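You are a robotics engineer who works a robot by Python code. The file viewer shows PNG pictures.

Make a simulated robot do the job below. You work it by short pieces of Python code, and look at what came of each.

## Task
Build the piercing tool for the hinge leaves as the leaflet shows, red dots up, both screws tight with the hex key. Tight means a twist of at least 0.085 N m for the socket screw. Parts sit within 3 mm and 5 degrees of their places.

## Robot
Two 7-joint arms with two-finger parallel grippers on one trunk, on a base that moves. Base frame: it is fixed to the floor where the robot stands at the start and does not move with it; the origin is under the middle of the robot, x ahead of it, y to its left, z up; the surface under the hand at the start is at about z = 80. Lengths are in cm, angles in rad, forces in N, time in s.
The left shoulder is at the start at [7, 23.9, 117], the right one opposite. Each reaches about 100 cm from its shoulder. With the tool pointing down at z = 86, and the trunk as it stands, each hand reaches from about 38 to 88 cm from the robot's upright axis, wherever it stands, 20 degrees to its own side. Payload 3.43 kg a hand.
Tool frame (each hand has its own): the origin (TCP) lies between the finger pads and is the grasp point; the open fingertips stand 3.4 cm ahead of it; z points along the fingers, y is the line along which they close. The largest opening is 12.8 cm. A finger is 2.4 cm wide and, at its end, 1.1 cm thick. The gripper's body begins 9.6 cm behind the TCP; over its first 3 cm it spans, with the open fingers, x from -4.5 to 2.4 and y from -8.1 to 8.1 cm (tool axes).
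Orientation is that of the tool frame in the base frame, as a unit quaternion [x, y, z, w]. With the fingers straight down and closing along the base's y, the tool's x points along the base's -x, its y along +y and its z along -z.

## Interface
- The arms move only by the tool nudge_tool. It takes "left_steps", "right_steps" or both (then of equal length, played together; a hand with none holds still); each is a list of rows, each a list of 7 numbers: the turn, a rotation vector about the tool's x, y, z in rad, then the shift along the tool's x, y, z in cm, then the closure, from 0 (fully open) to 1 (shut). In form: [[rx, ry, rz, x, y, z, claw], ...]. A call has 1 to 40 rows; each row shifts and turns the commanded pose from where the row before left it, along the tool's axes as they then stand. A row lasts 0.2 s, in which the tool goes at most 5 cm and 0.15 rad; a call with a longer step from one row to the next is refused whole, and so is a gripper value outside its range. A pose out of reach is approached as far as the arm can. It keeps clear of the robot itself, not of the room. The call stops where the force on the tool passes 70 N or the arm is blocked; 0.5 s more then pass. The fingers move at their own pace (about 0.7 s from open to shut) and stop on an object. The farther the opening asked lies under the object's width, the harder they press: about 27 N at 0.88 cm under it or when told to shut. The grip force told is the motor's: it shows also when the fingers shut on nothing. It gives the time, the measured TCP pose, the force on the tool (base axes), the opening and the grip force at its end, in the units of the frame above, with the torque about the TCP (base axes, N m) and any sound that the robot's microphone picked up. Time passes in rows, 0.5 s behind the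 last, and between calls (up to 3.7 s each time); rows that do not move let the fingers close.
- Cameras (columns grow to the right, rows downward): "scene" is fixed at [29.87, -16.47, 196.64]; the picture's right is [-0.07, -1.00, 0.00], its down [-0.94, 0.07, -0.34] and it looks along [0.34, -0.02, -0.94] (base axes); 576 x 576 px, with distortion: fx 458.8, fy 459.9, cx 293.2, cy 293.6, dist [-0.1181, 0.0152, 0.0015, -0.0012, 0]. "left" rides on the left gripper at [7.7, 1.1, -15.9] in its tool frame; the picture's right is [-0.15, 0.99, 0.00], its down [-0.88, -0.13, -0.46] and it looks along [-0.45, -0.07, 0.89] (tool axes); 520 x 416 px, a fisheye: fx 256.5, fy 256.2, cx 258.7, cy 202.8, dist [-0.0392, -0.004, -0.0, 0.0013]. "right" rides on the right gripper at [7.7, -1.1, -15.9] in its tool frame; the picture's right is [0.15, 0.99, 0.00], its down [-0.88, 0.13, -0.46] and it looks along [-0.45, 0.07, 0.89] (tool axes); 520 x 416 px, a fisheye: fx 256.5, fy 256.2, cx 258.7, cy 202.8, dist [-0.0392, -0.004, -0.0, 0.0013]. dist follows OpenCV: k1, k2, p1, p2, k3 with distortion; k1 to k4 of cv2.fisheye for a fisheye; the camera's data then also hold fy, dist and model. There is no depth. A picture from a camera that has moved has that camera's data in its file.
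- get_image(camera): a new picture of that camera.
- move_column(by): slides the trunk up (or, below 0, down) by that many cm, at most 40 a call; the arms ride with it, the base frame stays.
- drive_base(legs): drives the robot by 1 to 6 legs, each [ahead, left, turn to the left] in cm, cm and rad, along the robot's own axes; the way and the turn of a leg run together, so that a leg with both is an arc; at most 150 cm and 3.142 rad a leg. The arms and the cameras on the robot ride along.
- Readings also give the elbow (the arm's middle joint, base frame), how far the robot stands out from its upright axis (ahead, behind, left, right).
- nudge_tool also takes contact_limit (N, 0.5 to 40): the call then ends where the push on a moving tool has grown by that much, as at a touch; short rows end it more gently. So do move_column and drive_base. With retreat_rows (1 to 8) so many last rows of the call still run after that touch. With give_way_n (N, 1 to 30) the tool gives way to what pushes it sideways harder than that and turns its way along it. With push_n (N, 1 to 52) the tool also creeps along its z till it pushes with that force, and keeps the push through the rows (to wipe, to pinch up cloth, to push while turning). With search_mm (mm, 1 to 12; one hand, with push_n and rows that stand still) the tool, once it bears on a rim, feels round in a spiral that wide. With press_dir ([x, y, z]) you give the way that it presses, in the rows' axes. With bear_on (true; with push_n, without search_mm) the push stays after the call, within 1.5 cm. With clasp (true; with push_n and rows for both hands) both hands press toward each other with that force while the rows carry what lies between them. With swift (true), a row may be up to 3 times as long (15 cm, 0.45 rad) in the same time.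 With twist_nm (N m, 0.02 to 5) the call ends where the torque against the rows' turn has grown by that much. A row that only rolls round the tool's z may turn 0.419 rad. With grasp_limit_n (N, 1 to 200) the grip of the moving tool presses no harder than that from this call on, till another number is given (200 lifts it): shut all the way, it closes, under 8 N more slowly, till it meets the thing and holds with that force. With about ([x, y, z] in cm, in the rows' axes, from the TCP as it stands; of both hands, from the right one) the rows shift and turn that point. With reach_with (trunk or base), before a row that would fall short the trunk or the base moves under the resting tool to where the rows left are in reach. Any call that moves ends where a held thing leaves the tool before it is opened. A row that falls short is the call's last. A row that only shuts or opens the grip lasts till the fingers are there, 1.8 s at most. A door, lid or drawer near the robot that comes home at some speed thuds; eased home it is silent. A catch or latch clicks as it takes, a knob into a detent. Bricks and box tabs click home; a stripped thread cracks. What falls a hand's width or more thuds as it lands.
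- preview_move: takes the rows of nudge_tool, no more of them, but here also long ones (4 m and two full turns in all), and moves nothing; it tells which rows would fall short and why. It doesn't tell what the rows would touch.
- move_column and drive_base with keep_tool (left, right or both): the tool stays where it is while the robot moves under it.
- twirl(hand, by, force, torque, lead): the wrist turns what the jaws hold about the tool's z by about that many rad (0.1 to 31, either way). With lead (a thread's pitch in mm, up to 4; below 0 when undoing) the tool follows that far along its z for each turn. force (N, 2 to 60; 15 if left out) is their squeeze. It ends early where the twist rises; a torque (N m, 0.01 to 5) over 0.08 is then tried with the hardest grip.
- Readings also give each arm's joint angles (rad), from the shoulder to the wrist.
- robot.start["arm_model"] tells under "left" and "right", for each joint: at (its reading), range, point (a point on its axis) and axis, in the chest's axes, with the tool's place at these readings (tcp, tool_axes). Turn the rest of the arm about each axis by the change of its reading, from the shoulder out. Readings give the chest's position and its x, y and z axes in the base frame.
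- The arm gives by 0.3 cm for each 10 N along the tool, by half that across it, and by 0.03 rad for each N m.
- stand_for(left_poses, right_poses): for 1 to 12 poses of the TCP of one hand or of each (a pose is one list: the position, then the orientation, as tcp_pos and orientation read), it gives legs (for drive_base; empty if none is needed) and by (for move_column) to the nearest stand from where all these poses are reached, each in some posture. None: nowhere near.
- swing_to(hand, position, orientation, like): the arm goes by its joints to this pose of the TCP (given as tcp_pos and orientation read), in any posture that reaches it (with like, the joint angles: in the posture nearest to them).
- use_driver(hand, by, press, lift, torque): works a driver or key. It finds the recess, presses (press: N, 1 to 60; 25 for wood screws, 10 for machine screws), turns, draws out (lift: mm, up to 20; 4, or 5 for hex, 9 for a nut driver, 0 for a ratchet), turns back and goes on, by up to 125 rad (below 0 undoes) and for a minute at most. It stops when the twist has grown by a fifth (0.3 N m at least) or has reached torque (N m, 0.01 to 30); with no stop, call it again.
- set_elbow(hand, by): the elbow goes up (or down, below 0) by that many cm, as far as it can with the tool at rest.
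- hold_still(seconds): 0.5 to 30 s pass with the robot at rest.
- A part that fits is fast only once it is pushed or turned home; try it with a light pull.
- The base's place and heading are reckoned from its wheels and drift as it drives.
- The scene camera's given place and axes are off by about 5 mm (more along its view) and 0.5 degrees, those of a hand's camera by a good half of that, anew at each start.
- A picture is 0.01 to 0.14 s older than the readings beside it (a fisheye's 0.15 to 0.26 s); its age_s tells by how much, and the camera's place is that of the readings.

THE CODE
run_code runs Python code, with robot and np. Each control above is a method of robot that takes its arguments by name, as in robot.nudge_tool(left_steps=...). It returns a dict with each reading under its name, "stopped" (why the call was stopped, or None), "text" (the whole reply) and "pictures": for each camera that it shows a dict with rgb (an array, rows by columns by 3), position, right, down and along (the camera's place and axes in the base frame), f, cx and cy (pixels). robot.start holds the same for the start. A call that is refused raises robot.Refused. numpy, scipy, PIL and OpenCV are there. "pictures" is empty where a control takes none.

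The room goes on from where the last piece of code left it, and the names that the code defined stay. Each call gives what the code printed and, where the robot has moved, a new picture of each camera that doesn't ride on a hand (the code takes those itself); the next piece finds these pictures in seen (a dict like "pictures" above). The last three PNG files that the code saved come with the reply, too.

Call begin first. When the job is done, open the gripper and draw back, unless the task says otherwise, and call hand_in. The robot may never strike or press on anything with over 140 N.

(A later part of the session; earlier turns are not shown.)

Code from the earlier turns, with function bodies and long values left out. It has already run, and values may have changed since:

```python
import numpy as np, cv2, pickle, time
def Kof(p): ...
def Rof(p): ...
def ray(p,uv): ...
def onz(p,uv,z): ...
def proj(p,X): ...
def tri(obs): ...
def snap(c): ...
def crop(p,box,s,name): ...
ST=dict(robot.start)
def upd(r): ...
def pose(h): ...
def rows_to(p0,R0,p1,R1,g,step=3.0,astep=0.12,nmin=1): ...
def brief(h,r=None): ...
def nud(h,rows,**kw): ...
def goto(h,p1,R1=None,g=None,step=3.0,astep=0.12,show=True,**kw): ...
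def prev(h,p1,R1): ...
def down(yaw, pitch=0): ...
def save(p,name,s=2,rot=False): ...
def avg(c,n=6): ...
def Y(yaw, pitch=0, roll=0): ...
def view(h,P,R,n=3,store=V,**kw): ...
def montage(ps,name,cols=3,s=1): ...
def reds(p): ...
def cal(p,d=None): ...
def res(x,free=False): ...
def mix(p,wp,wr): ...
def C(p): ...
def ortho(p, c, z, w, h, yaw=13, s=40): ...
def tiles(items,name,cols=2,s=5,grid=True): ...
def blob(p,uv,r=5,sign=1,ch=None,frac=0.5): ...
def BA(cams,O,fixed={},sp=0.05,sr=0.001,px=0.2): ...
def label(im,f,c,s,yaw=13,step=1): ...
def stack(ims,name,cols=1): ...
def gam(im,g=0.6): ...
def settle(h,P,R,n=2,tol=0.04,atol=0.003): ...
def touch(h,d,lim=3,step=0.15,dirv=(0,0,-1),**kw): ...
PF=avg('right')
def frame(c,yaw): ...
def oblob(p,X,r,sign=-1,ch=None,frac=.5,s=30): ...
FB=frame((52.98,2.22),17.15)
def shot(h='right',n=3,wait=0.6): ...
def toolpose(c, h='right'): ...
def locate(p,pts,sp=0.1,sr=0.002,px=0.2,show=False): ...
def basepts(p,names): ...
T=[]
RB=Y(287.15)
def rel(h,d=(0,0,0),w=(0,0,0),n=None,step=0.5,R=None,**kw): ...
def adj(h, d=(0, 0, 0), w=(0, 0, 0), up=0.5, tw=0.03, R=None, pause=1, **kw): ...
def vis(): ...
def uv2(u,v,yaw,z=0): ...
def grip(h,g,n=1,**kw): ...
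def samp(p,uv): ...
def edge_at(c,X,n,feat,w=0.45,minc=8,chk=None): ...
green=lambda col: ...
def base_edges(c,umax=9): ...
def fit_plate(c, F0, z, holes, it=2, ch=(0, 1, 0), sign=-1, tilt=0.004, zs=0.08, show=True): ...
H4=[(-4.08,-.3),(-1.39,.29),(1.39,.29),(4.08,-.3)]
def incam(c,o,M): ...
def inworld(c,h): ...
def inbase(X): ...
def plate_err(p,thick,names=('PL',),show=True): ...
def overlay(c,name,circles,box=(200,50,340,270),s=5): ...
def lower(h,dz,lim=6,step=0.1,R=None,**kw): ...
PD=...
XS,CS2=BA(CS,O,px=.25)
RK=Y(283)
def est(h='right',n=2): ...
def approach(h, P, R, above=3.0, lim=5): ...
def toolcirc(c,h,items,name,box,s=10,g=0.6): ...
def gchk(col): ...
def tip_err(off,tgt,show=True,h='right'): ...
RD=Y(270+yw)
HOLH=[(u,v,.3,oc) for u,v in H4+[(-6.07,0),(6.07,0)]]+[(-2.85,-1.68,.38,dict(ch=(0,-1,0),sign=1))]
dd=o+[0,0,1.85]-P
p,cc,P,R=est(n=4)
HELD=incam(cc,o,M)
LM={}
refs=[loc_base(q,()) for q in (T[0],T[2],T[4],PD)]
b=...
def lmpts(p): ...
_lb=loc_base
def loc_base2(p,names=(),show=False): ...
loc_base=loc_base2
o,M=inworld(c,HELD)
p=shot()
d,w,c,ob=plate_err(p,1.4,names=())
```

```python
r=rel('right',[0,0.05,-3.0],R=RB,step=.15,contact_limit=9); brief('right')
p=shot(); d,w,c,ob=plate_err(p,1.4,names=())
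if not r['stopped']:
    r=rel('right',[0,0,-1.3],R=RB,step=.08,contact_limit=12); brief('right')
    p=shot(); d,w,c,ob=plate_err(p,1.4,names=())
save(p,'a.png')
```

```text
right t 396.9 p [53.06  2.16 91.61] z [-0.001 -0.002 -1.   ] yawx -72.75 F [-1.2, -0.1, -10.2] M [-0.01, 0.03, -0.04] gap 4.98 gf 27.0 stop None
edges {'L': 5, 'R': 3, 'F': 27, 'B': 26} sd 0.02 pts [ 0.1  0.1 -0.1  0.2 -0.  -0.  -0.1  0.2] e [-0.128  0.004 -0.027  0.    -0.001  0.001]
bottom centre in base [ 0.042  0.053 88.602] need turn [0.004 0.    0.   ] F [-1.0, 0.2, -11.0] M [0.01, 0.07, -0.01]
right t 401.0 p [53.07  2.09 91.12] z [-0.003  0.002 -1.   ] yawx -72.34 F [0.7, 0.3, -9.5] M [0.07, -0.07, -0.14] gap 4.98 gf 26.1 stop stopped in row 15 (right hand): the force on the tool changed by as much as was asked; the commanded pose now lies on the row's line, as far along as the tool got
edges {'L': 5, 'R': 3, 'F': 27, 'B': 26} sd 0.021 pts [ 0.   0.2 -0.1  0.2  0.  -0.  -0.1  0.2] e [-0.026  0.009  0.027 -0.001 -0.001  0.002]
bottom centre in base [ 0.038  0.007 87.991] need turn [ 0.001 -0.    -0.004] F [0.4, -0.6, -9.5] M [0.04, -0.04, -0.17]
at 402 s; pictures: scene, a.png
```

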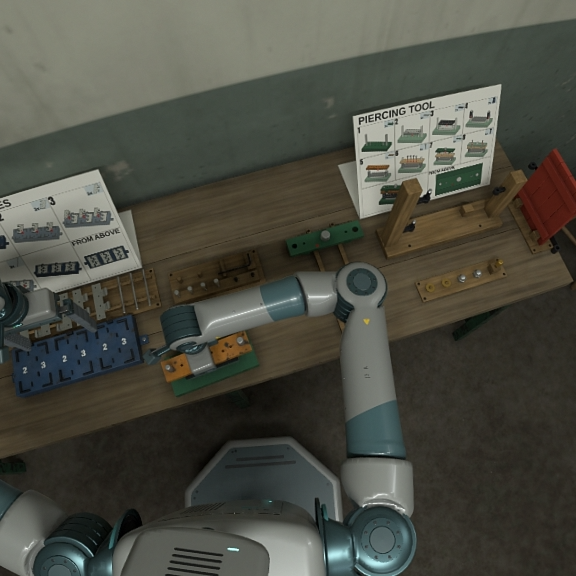

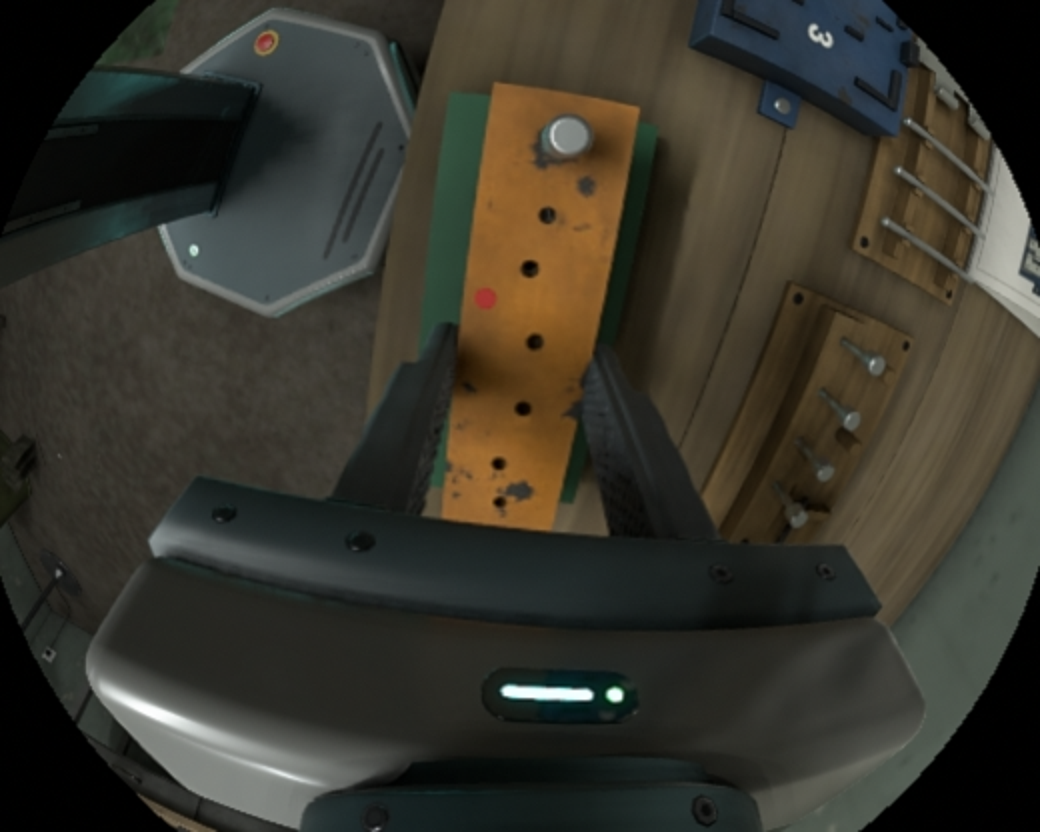

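```python
rel('right',(0,0,-.25),(0,0,-.003),R=RB,step=.1); upd(robot.hold_still(seconds=.8)); brief('right')
grip('right',1-6.6/12.8,2)
rel('right',(0,0,3),R=RB,step=.6)
PD2=shot(); cD=loc_base(PD2,(),True); o,M=fit_plate(cD,FB,89.4,HOLH[:-1],zs=.3); print('holder',inbase(o),M); save(PD2,'b.png')
HO,HM=o,M
rel('right',(0,0,6),R=RB,step=1.5)
cF=C(PF); ims=[]
for q in (cF,CS2[3],cD):
    for n in ('p4',) if q is cF else ('p1',):
        X=XS[n]; uv=proj(q,X-[0,0,2])[0].astype(int); box=(uv[0]-30,uv[1]-25,min(520,uv[0]+30),uv[1]+25)
        ims.append(overlay(dict(q,rgb=gam(q['rgb'],.6)),None,[(X,.53,'red'),(X-[0,0,.8],.53,'yellow'),([X[0],X[1],82.2],.3,'cyan')],box=box,s=10))
stack(ims,'a.png',3)
```

```text
right t 403.1 p [53.08  2.09 91.12] z [-0.003  0.002 -1.   ] yawx -72.34 F [-0.2, -0.6, -6.4] M [0.03, -0.02, -0.02] gap 4.98 gf 27.0 stop None
right t 404.3 p [53.11  2.11 91.13] z [-0.006  0.002 -1.   ] yawx -72.43 F [0.1, 0.5, 0.3] M [-0.01, 0.0, 0.0] gap 6.58 gf 0.2 stop None
edges {'L': 6, 'R': 6, 'F': 25, 'B': 32} sd 0.02 pts [-0.   0.   0.   0.1  0.1  0.  -0.1  0.3] e [-0.003  0.076 -0.094 -0.002  0.     0.   ]
plate n 6 res [ 0.1 -0.  -0.1 -0.1 -0.1  0.2  0.   0.1  0.   0.   0.  -0.1] x [ 0.025 -0.042  0.002 -0.    -0.     0.003]
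holder [ 0.047  0.012 89.402] [[ 0.298  0.955 -0.   ]
 [-0.955  0.298  0.   ]
 [ 0.     0.     1.   ]]
at 408 s; pictures: scene, b.png, a.png
```

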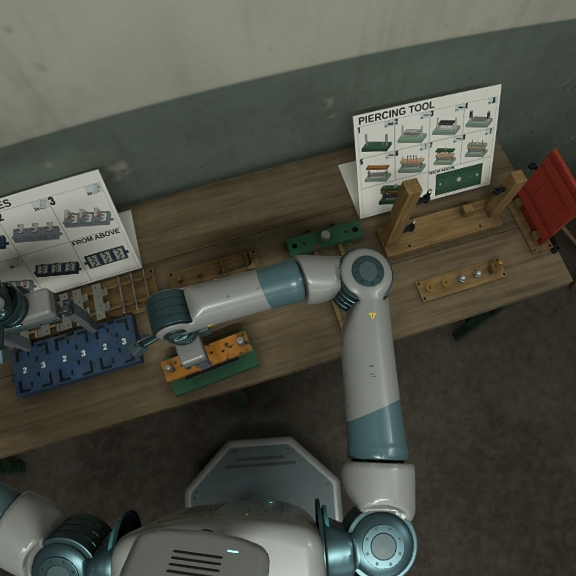

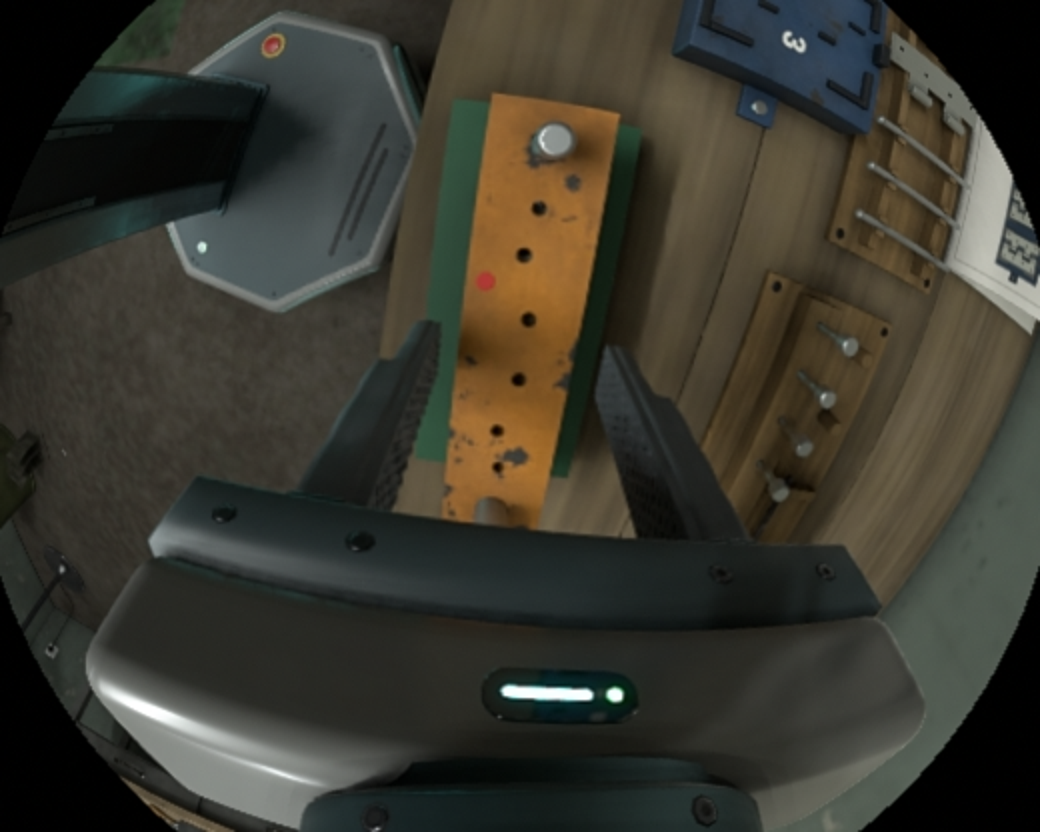

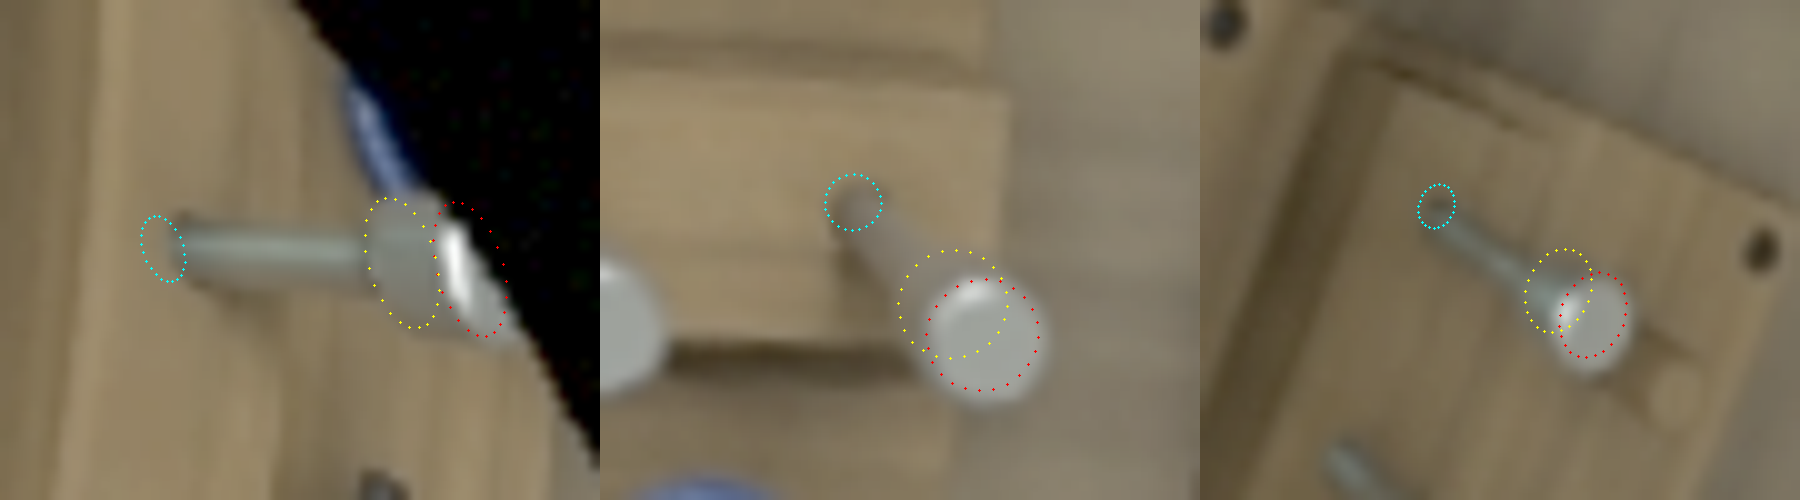

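```python
def pick_punch(n):
    X=XS[n].copy()
    goto('right',[X[0],X[1],99],RK,g=1-2.8/12.8,show=False)
    goto('right',[X[0],X[1],90.6],RK,step=2,show=False)
    for k in range(2):
        p,c,P,R=est()
        b=oblob(c,np.array([X[0],X[1],86.15]),.58,sign=1,ch=(0,0,1))
        d=b[0]-(P+R.apply([0,0.05,P[2]-86.15]))
        print('head offset',d,b[1],P[2],(RK*R.inv()).as_rotvec())
        if k==0: rel('right',d*[1,1,0]+[0,0,-.6],(RK*R.inv()).as_rotvec(),R=RK,n=2)
        else: rel('right',d*[.7,.7,0]+[0,0,88.75-P[2]],R=RK,step=.25,contact_limit=4)
    p,c,P,R=est()
    b=oblob(c,np.array([X[0],X[1],86.15]),.58,sign=1,ch=(0,0,1)); print('head in tool',R.inv().apply(b[0]-P))
    grip('right',1.0,2)
    r=rel('right',(0,0,3.0),R=RK,step=.2,contact_limit=6); brief('right')
    return p
p0=pick_punch('p1')
rel('right',(0,0,3),R=RK,step=1)
p,c,P,R=est(n=4); save(p0,'b.png'); save(p,'c.png')
toolcirc(c,'right',[((0,0.05,2.6),.6,'red'),((0,0.05,8.1),.2,'yellow')],'a.png',(235,130,295,195),s=14)
```

```text
head offset [-0.215 -0.388 -0.   ] 1.2688343740565 90.38081787965407 [0.001 0.002 0.001]
head offset [-0.019  0.242 -0.   ] 1.3623877253200776 89.83469320303266 [0.001 0.    0.002]
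head in tool [0.484 0.308 2.553]
right t 415.7 p [70.55 10.21 88.76] z [ 0.002 -0.001 -1.   ] yawx -77.09 F [1.4, -0.2, 0.0] M [-0.01, -0.11, -0.01] gap 1.02 gf 26.3 stop None
right t 419.3 p [70.3   9.92 91.74] z [ 0.    -0.003 -1.   ] yawx -77.09 F [-0.5, 0.1, 0.1] M [0.01, 0.01, -0.01] gap 1.01 gf 27.3 stop None
at 421 s; pictures: scene, b.png, c.png, a.png
```

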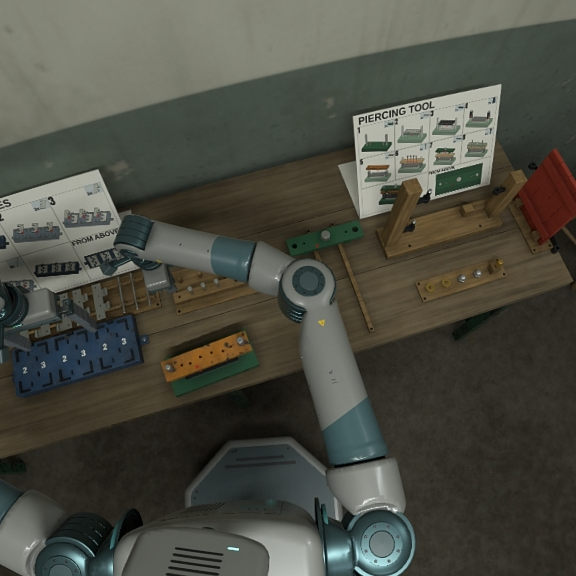

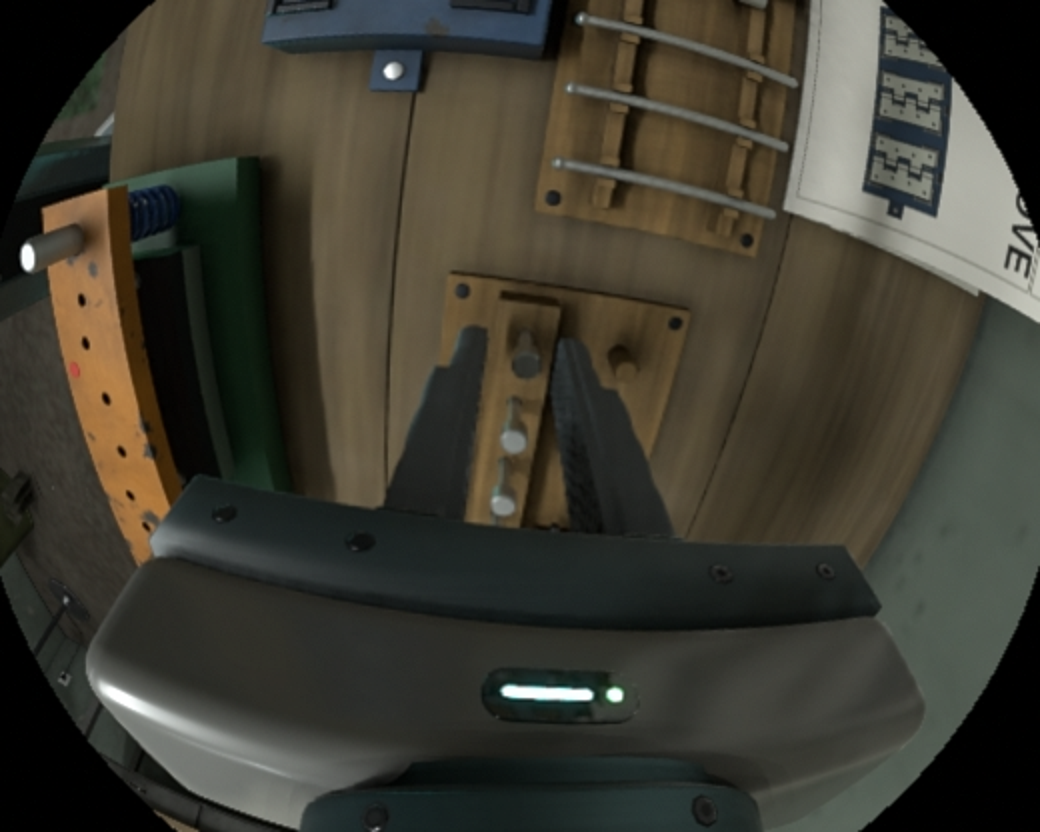

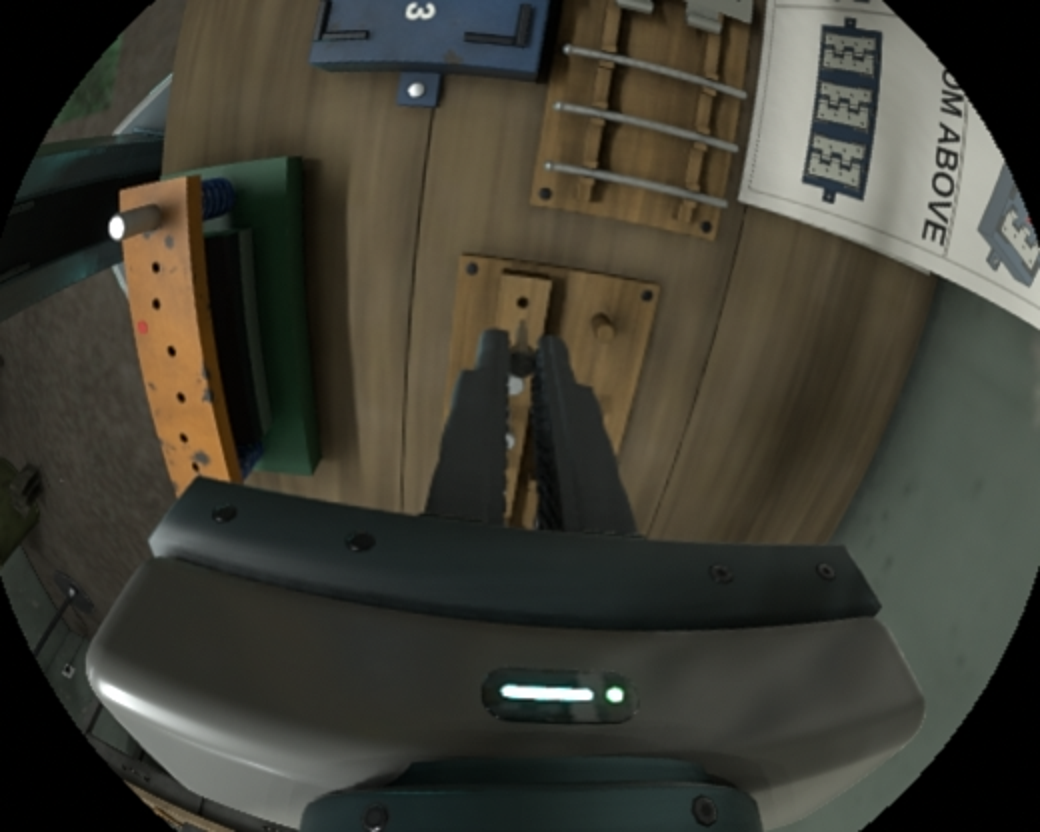

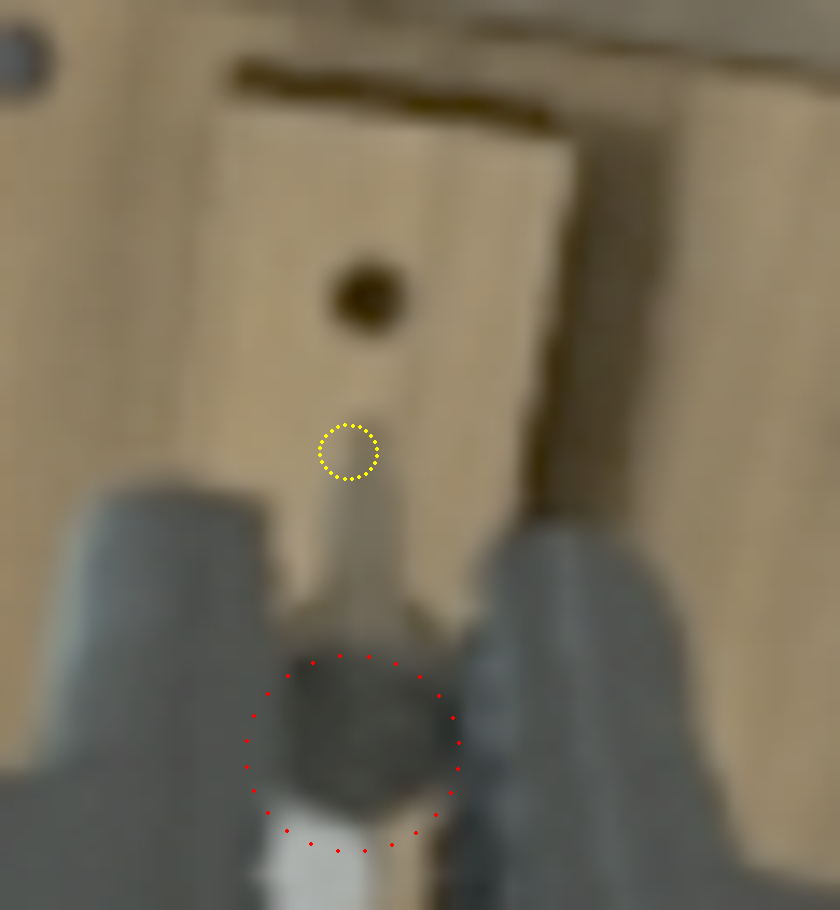

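```python
goto('right',[68,9,103],RK,step=2,show=False)
goto('right',FB(-4.05,1.0,103),RB,step=2,show=False)
goto('right',FB(-4.05,1.0,99.5),RB,step=1)
p,c,P,R=est(n=6)
toolcirc(c,'right',[((0.1,0.08,2.6),.53,'red'),((0.1,0.08,8.1),.18,'yellow')],'a.png',(235,130,295,195),s=14,g=.8)
save(p,'b.png')
```

```text
right t 425.8 p [52.74  6.75 99.38] z [ 0.002 -0.001 -1.   ] yawx -73.01 F [0.6, -0.3, -0.6] M [0.02, 0.01, 0.0] gap 1.01 gf 26.4 stop None
at 426 s; pictures: scene, a.png, b.png
```

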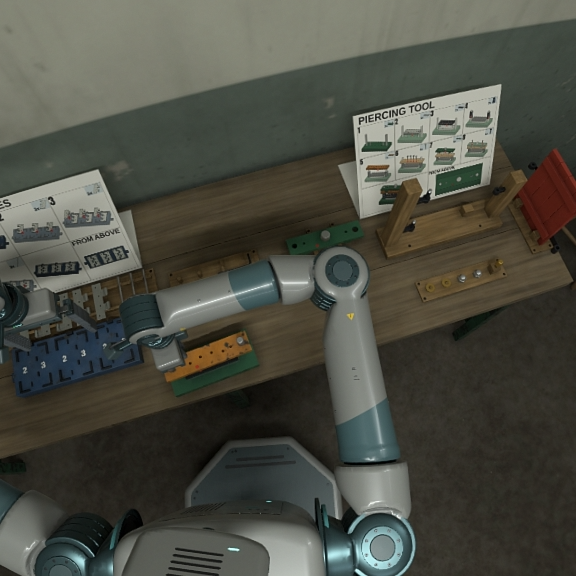

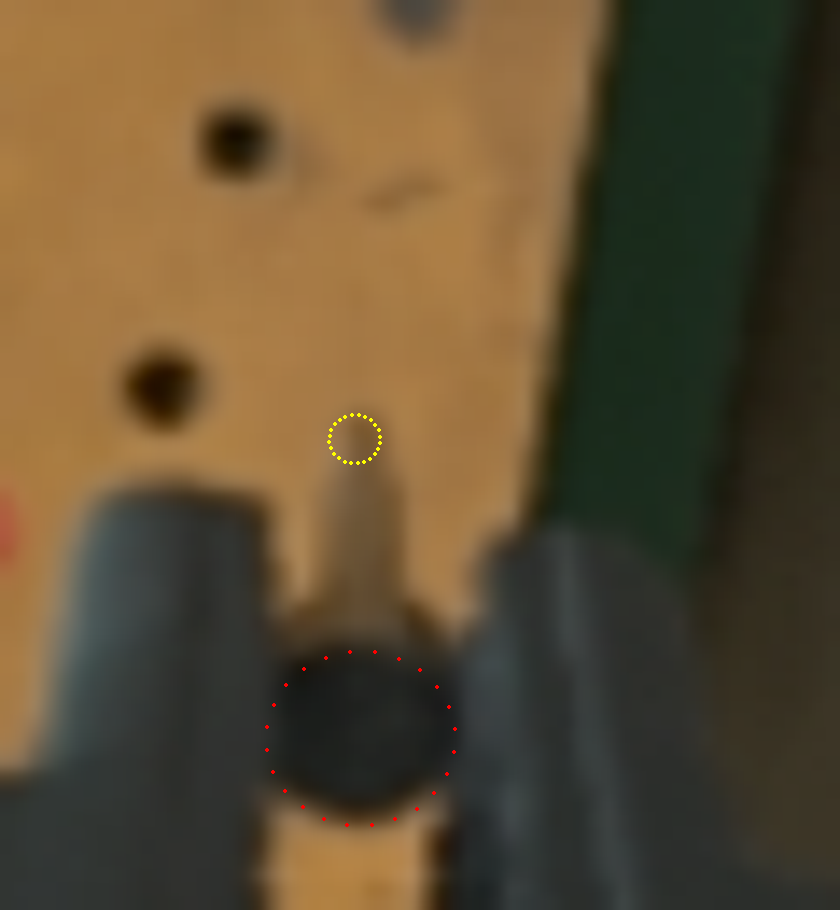

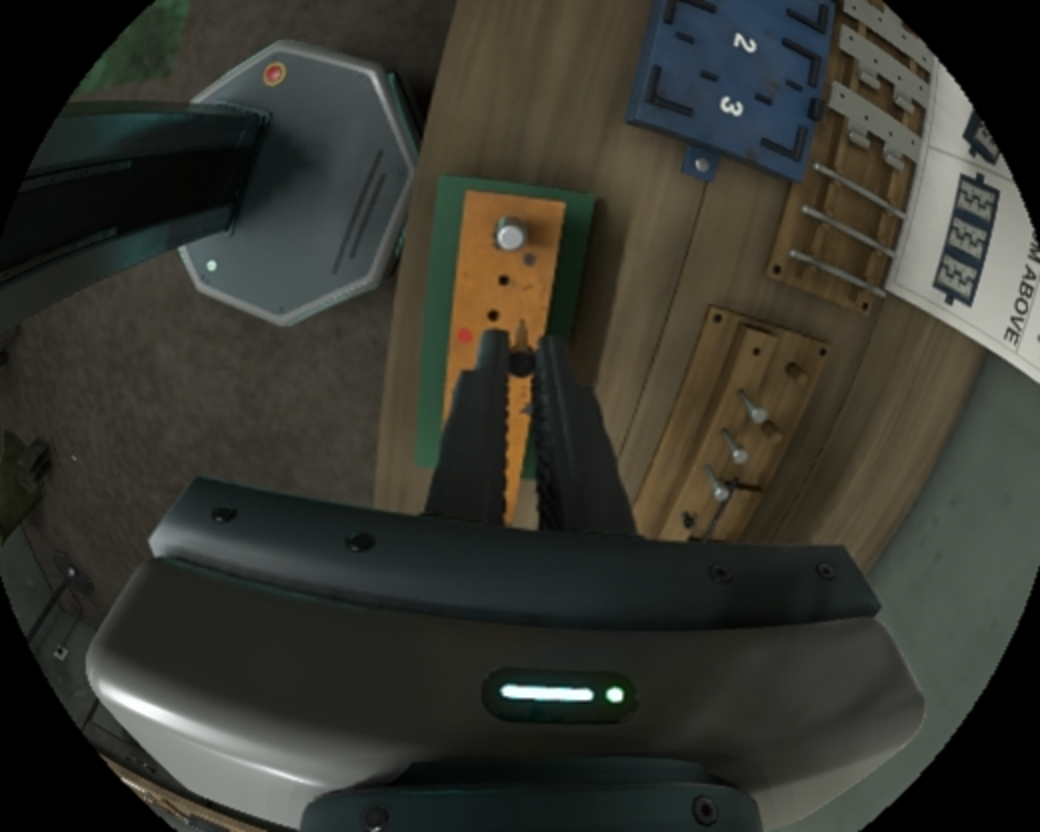

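```python
def HP(u,v,z=0): return HO+HM@[u,v,z]
def loc_hold(p,holes,show=False,z=0,r=.3,ch=(1,0,0)):
    c=loc_base(p,()); pts=[]
    for u,v in holes:
        X=HP(u,v,z); uv=proj(c,X)[0]
        if uv[1]<8 or uv[1]>158: continue
        b=oblob(c,X,r,ch=ch)
        if b is not None and np.linalg.norm(b[0]-X)<.2 and abs(b[1]-2*r)<.12: pts.append((X,b[0]-X))
    dv=np.mean([q[1] for q in pts],0) if pts else np.zeros(3)
    if show: print('holes',len(pts),np.round([HM.T@q[1] for q in pts],3).tolist())
    c=dict(c); c['position']=c['position']-dv
    return c
def perr(off,uv,holes,show=True,**kw):
    p=shot(); c=loc_hold(p,holes,show,**kw); P,R=toolpose(c); X=P+R.apply(off); e=HM.T@(X-HP(*uv))
    w=np.cross(R.apply([0,0,1]),[0,0,-1.])
    print('tip - hole',e,'tilt',w,'F',ST['right_wrist_force'],'M',ST['right_moment'])
    return -HM@(e*[1,1,0]),w,e[2],c
off=np.array([.1,.1,8.1]); holes=[(-6.07,0)]+H4[:3]
goto('right',HP(*H4[3],10.0)+uv2(.1,-.1,17),RB,step=1.5,show=False)
d,w,hz,c=perr(off,H4[3],holes)
rel('right',d+[0,0,.5-hz],w,R=RB,step=.35)
d,w,hz,c=perr(off,H4[3],holes)
toolcirc(c,'right',[((0.1,0.1,2.6),.53,'red'),(off,.18,'yellow')],'a.png',(235,130,295,195),s=14,g=.8)
```

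```text
holes 4 [[-0.001, -0.002, 0.0], [-0.017, -0.011, 0.0], [-0.013, 0.0, 0.0], [-0.012, -0.008, 0.0]]
tip - hole [ 0.031 -0.484  1.839] tilt [0.004 0.    0.   ] F [0.2, 0.7, 0.5] M [0.01, -0.01, 0.0]
holes 4 [[0.018, 0.009, -0.0], [0.007, -0.013, -0.0], [0.007, 0.007, -0.0], [0.003, 0.011, -0.0]]
tip - hole [-0.031  0.212  0.531] tilt [-0.004 -0.002 -0.   ] F [0.3, -0.3, 0.4] M [-0.01, 0.03, 0.0]
at 431 s; pictures: scene, a.png
```

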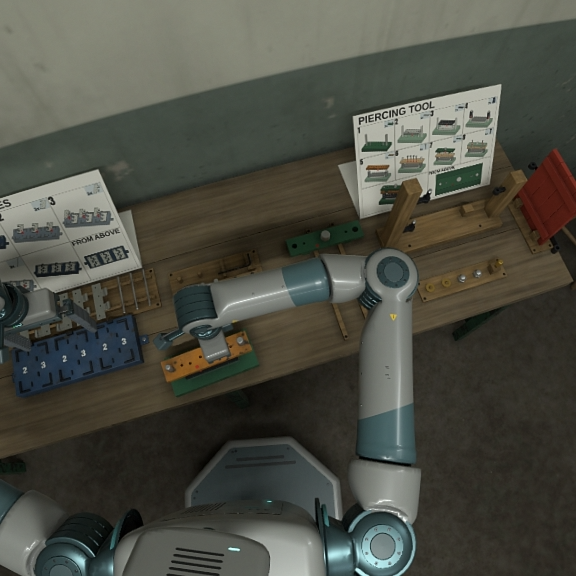

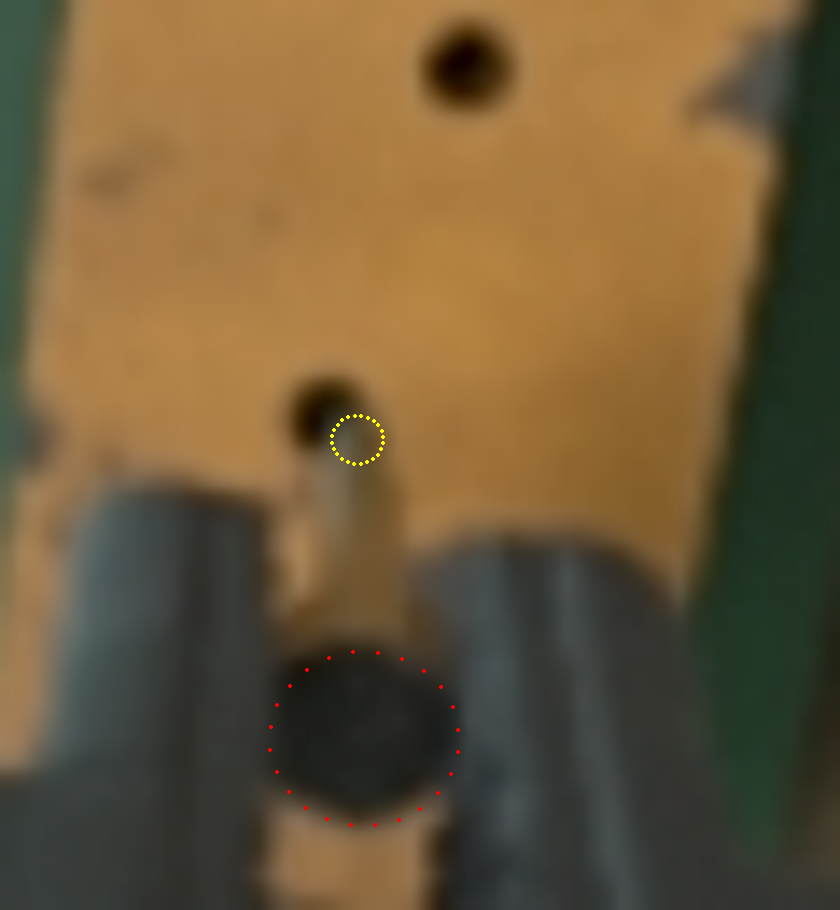

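```python
def servo(errf,tol=0.06,n=6,hz0=0.3,gain=0.8):
    d,w,hz,c=errf()
    for k in range(n):
        if np.linalg.norm(d)<tol: break
        # always move more than the dead band: alternate a little in height
        dz=(hz0-hz) if abs(hz0-hz)>0.12 else 0.14
        rel('right',d*gain+[0,0,dz],R=RB,n=1)
        d,w,hz,c=errf()
    return d,w,hz,c
d,w,hz,c=servo(lambda: perr(off,H4[3],holes,False))
if np.linalg.norm(d)<0.08:
    r=rel('right',d*.5+[0,0,-hz-.8],R=RB,step=.07,contact_limit=2.5); brief('right')
    d,w,hz,c=perr(off,H4[3],holes,False)
toolcirc(c,'right',[((0.1,0.1,2.6),.53,'red'),(off,.18,'yellow')],'a.png',(235,130,295,195),s=14,g=.8)
```

```text
tip - hole [-0.03   0.211  0.503] tilt [-0.005 -0.001 -0.   ] F [0.4, -0.5, 0.2] M [0.02, 0.01, 0.01]
tip - hole [-0.104  0.025  0.308] tilt [-0.004 -0.001 -0.   ] F [-0.1, 0.1, 0.0] M [0.01, -0.02, 0.02]
tip - hole [-0.016 -0.011  0.53 ] tilt [-0.004 -0.001 -0.   ] F [0.0, 0.5, -0.3] M [0.0, 0.01, 0.0]
right t 437.6 p [53.97 -1.94 96.54] z [-0.002  0.007 -1.   ] yawx -72.59 F [0.0, -0.5, -0.2] M [0.04, -0.03, -0.01] gap 1.01 gf 26.6 stop None
tip - hole [ 0.001  0.066 -0.871] tilt [-0.005 -0.001 -0.   ] F [0.1, 0.2, -0.7] M [-0.02, -0.02, -0.01]
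at 438 s; pictures: scene, a.png
```

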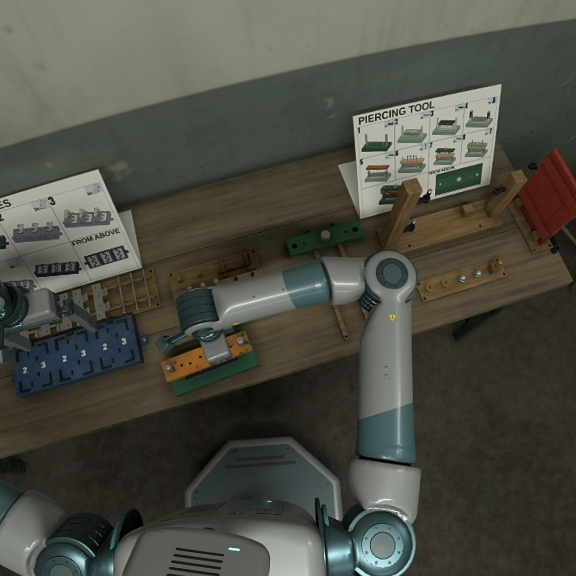

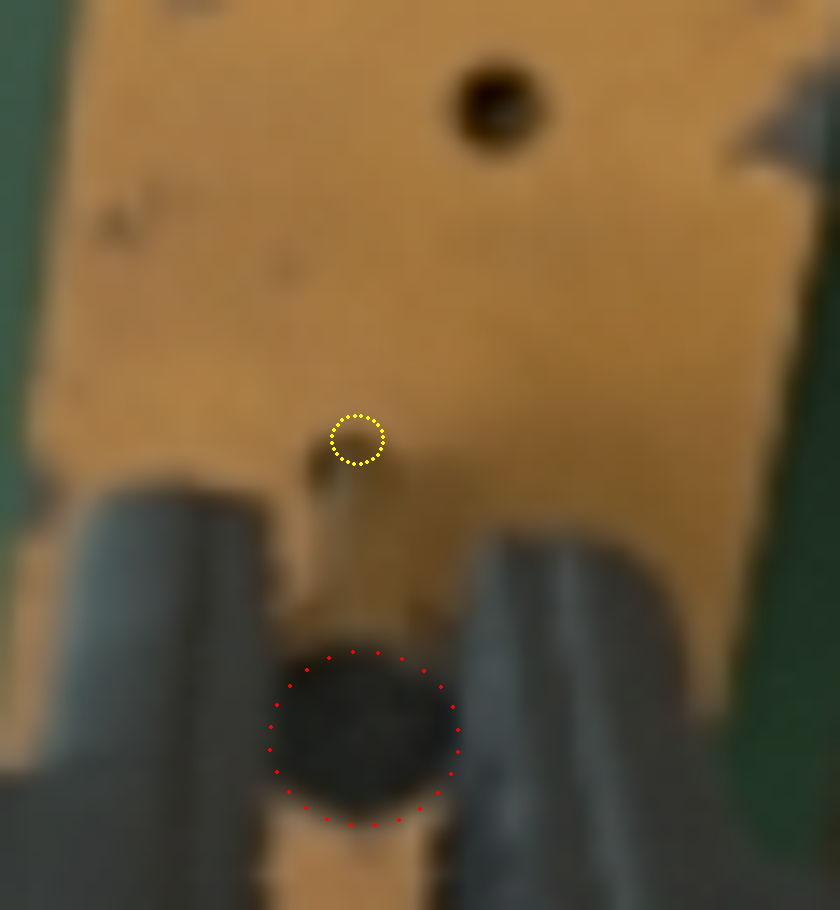

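```python
r=rel('right',d*.6+[0,0,-2.8],R=RB,step=.12,contact_limit=5); brief('right')
d,w,hz,c=perr(off,H4[3],holes,False)
if not r['stopped']:
    r=rel('right',d*.5+[0,0,-5.0-hz],R=RB,step=.07,contact_limit=5); brief('right')
    d,w,hz,c=perr(off,H4[3],holes,False)
save(c,'a.png')
```

```text
right t 443.3 p [53.98 -1.93 93.68] z [-0.002  0.007 -1.   ] yawx -72.59 F [0.1, 0.1, -0.6] M [0.0, 0.01, 0.01] gap 1.01 gf 26.4 stop None
tip - hole [ 0.026  0.022 -3.758] tilt [-0.003 -0.002 -0.   ] F [-0.1, -0.2, 0.1] M [0.0, -0.02, 0.03]
right t 448.1 p [54.02 -1.91 92.75] z [-0.002  0.007 -1.   ] yawx -72.59 F [0.0, -0.2, 0.2] M [-0.05, 0.0, 0.03] gap 1.01 gf 26.7 stop stopped in row 18 (right hand): the force on the tool changed by as much as was asked; the commanded pose now lies on the row's line, as far along as the tool got
tip - hole [ 0.016  0.061 -4.649] tilt [-0.004 -0.002 -0.   ] F [0.4, 0.2, 0.0] M [0.0, 0.01, -0.01]
at 449 s; pictures: scene, a.png
```

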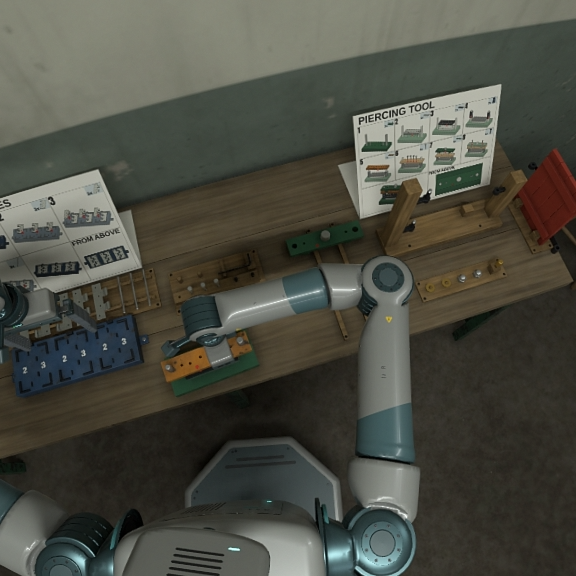

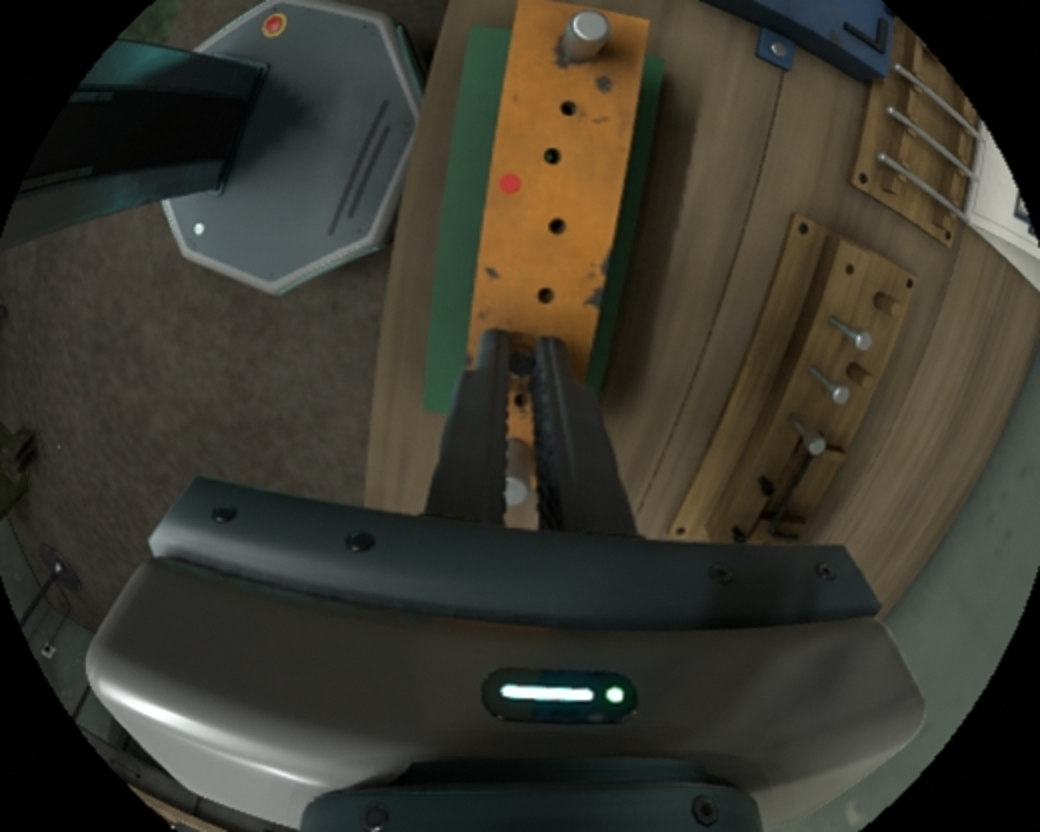

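```python
def release_up(gap=2.6,dz=9):
    grip('right',1-gap/12.8,2); rel('right',(0,0,1.5),R=RB,step=.5); p=shot(); rel('right',(0,0,dz-1.5),R=RB,step=2); return p
def pick_punch(n):
    X=XS[n].copy()
    goto('right',[X[0],X[1],100],RK,g=1-2.8/12.8,show=False)
    p,c,P,R=approach('right',[X[0]-.03,X[1]-.03,88.78],RK,above=2.2,lim=4)
    grip('right',1.0,2)
    r=rel('right',(0,0,2.4),R=RK,step=.2,contact_limit=6); brief('right')
    goto('right',[X[0]-2,X[1]-.5,102],RK,step=2,show=False)
def show_tip(uv,guess=(.1,.1)):
    goto('right',HP(uv[0],1.2,13),RB,step=2,show=False)
    goto('right',HP(uv[0],1.2,10),RB,step=1.5,show=False)
    p,c,P,R=est(n=6)
    im=toolcirc(c,'right',[((*guess,2.6),.53,'red'),((*guess,8.1),.18,'yellow')],'a.png',(240,145,285,195),s=18,g=.8)
    return c
pr=release_up(); save(pr,'b.png')
pick_punch('p2'); c=show_tip(H4[2])
```

```text
right t 449.5 p [54.02 -1.91 92.77] z [-0.004  0.005 -1.   ] yawx -72.59 F [-0.1, 0.0, 0.1] M [0.0, -0.02, -0.03] gap 2.58 gf 0.0 stop None
approach err [-0.019 -0.277 -0.006] [-0.002  0.002 -0.003] None [-0.4, -0.7, 0.3]
right t 460.6 p [71.31  6.62 88.74] z [-0.002 -0.003 -1.   ] yawx -77.18 F [0.1, -0.3, -0.2] M [-0.01, 0.0, 0.0] gap 1.07 gf 27.3 stop None
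right t 463.4 p [71.41  6.54 91.04] z [-0.002 -0.003 -1.   ] yawx -77.18 F [-0.2, -0.7, -0.3] M [-0.02, 0.01, -0.02] gap 1.07 gf 26.8 stop None
at 469 s; pictures: scene, b.png, a.png
```

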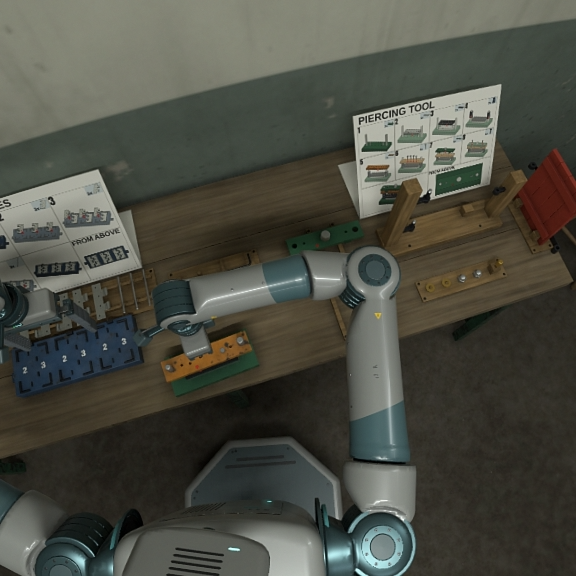

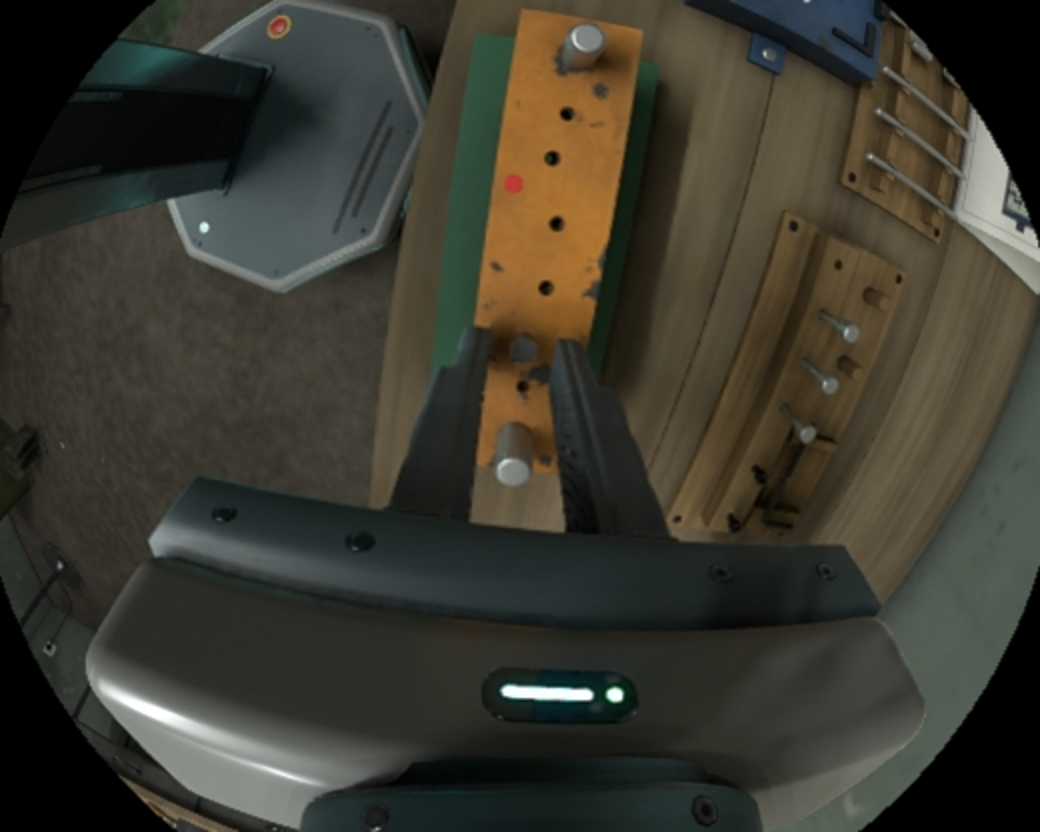

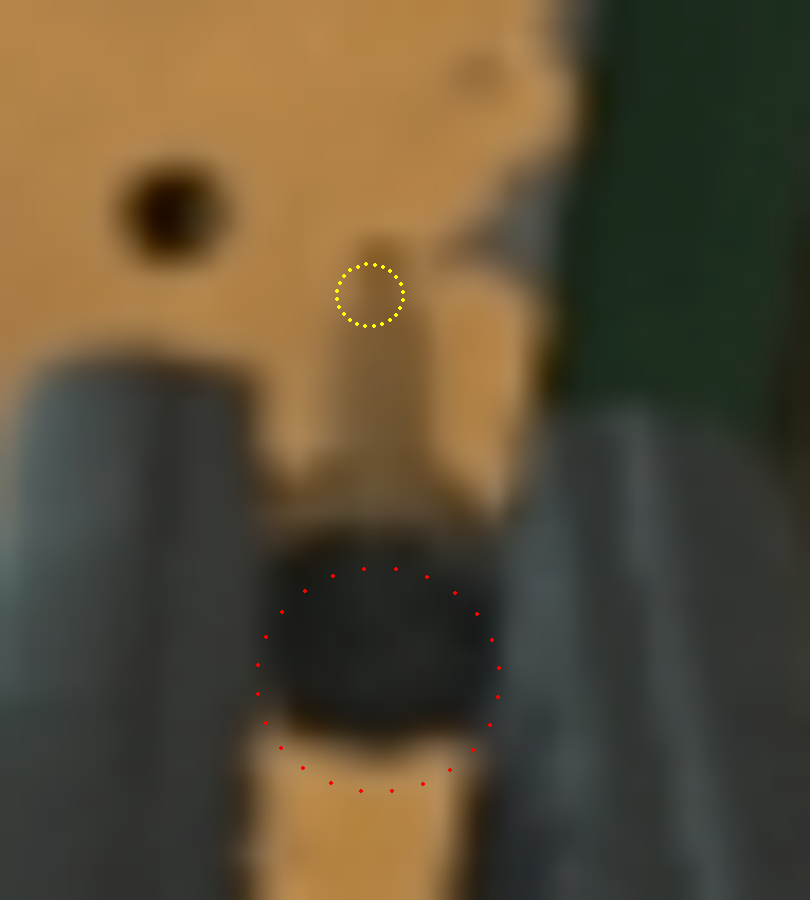

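```python
def insert_punch(off,uv,holes):
    d,w,hz,c=perr(off,uv,holes,False)
    rel('right',d+[0,0,.9-hz],w*.5,R=RB,step=.5)
    d,w,hz,c=servo(lambda: perr(off,uv,holes,False),tol=.06,hz0=.35)
    im=toolcirc(c,'right',[((*off[:2],2.6),.53,'red'),(off,.18,'yellow')],'a.png',(240,145,285,195),s=18,g=.8)
    if np.linalg.norm(d)>0.09: return False
    r=rel('right',d*.5+[0,0,-hz-.8],R=RB,step=.07,contact_limit=2.5); brief('right')
    d,w,hz,c=perr(off,uv,holes,False)
    if r['stopped']: return False
    r=rel('right',d*.6+[0,0,-3.7-hz],R=RB,step=.12,contact_limit=5); brief('right')
    d,w,hz,c=perr(off,uv,holes,False)
    if r['stopped']: return False
    r=rel('right',d*.5+[0,0,-5.1-hz],R=RB,step=.07,contact_limit=5); brief('right')
    d,w,hz,c=perr(off,uv,holes,False)
    return hz<-4.5
ok=insert_punch(np.array([.27,.12,8.1]),H4[2],[(-6.07,0)]+H4[:2]); print(ok)
if ok:
    pr=release_up(); save(pr,'b.png')
    pick_punch('p3'); c=show_tip(H4[1])
```

```text
tip - hole [-0.432  1.141  1.893] tilt [-0.    -0.001 -0.   ] F [-0.3, 0.1, -0.5] M [-0.02, 0.01, 0.0]
tip - hole [ 0.166 -0.253  0.964] tilt [-0.    -0.002 -0.   ] F [0.4, -0.5, 0.2] M [0.02, 0.01, 0.0]
tip - hole [ 0.119 -0.001  0.322] tilt [-0.001 -0.002 -0.   ] F [0.1, 0.0, -0.7] M [0.0, 0.01, -0.01]
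tip - hole [-0.005 -0.05   0.423] tilt [ 0.    -0.001  0.   ] F [0.9, -0.2, 0.4] M [0.04, -0.01, -0.01]
right t 477.1 p [53.65  0.7  96.79] z [-0.001 -0.002 -1.   ] yawx -72.91 F [0.9, 0.3, -0.3] M [0.0, -0.02, -0.02] gap 1.07 gf 27.2 stop None
tip - hole [-0.038 -0.104 -0.806] tilt [-0.001 -0.003 -0.   ] F [0.0, -0.2, -0.6] M [-0.01, -0.04, 0.0]
right t 483.1 p [53.78  0.76 93.6 ] z [ 0.  0. -1.] yawx -72.91 F [3.7, -0.1, 1.0] M [-0.01, -0.19, 0.03] gap 1.07 gf 27.1 stop None
tip - hole [-0.011  0.01  -3.845] tilt [-0.     0.001  0.   ] F [3.7, 0.3, 1.1] M [0.0, -0.15, -0.04]
right t 487.1 p [53.63  0.66 92.74] z [-0.002  0.001 -1.   ] yawx -72.91 F [3.4, 0.7, 0.6] M [0.0, -0.13, 0.0] gap 1.07 gf 27.3 stop stopped in row 14 (right hand): the force on the tool changed by as much as was asked; the commanded pose now lies on the row's line, as far along as the tool got
tip - hole [ 0.021  0.01  -4.671] tilt [-0.001  0.     0.   ] F [3.1, 0.7, 0.3] M [0.04, -0.13, -0.05]
True
right t 488.5 p [53.69  0.62 92.84] z [ 0.  0. -1.] yawx -72.91 F [0.6, -0.3, 1.2] M [-0.02, -0.03, 0.02] gap 2.59 gf 0.0 stop None
approach err [0.106 0.017 0.072] [ 0.    -0.002 -0.001] None [0.2, 0.5, -0.7]
right t 499.3 p [72.28  3.36 88.87] z [ 0.002 -0.001 -1.   ] yawx -77.09 F [0.7, -0.1, 0.5] M [0.03, 0.03, -0.01] gap 1.06 gf 27.1 stop None
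right t 502.1 p [72.18  3.55 91.28] z [ 0.002 -0.001 -1.   ] yawx -77.09 F [-1.1, -0.5, 0.5] M [0.01, 0.0, 0.0] gap 1.06 gf 27.1 stop None
at 508 s; pictures: scene, b.png, a.png
```

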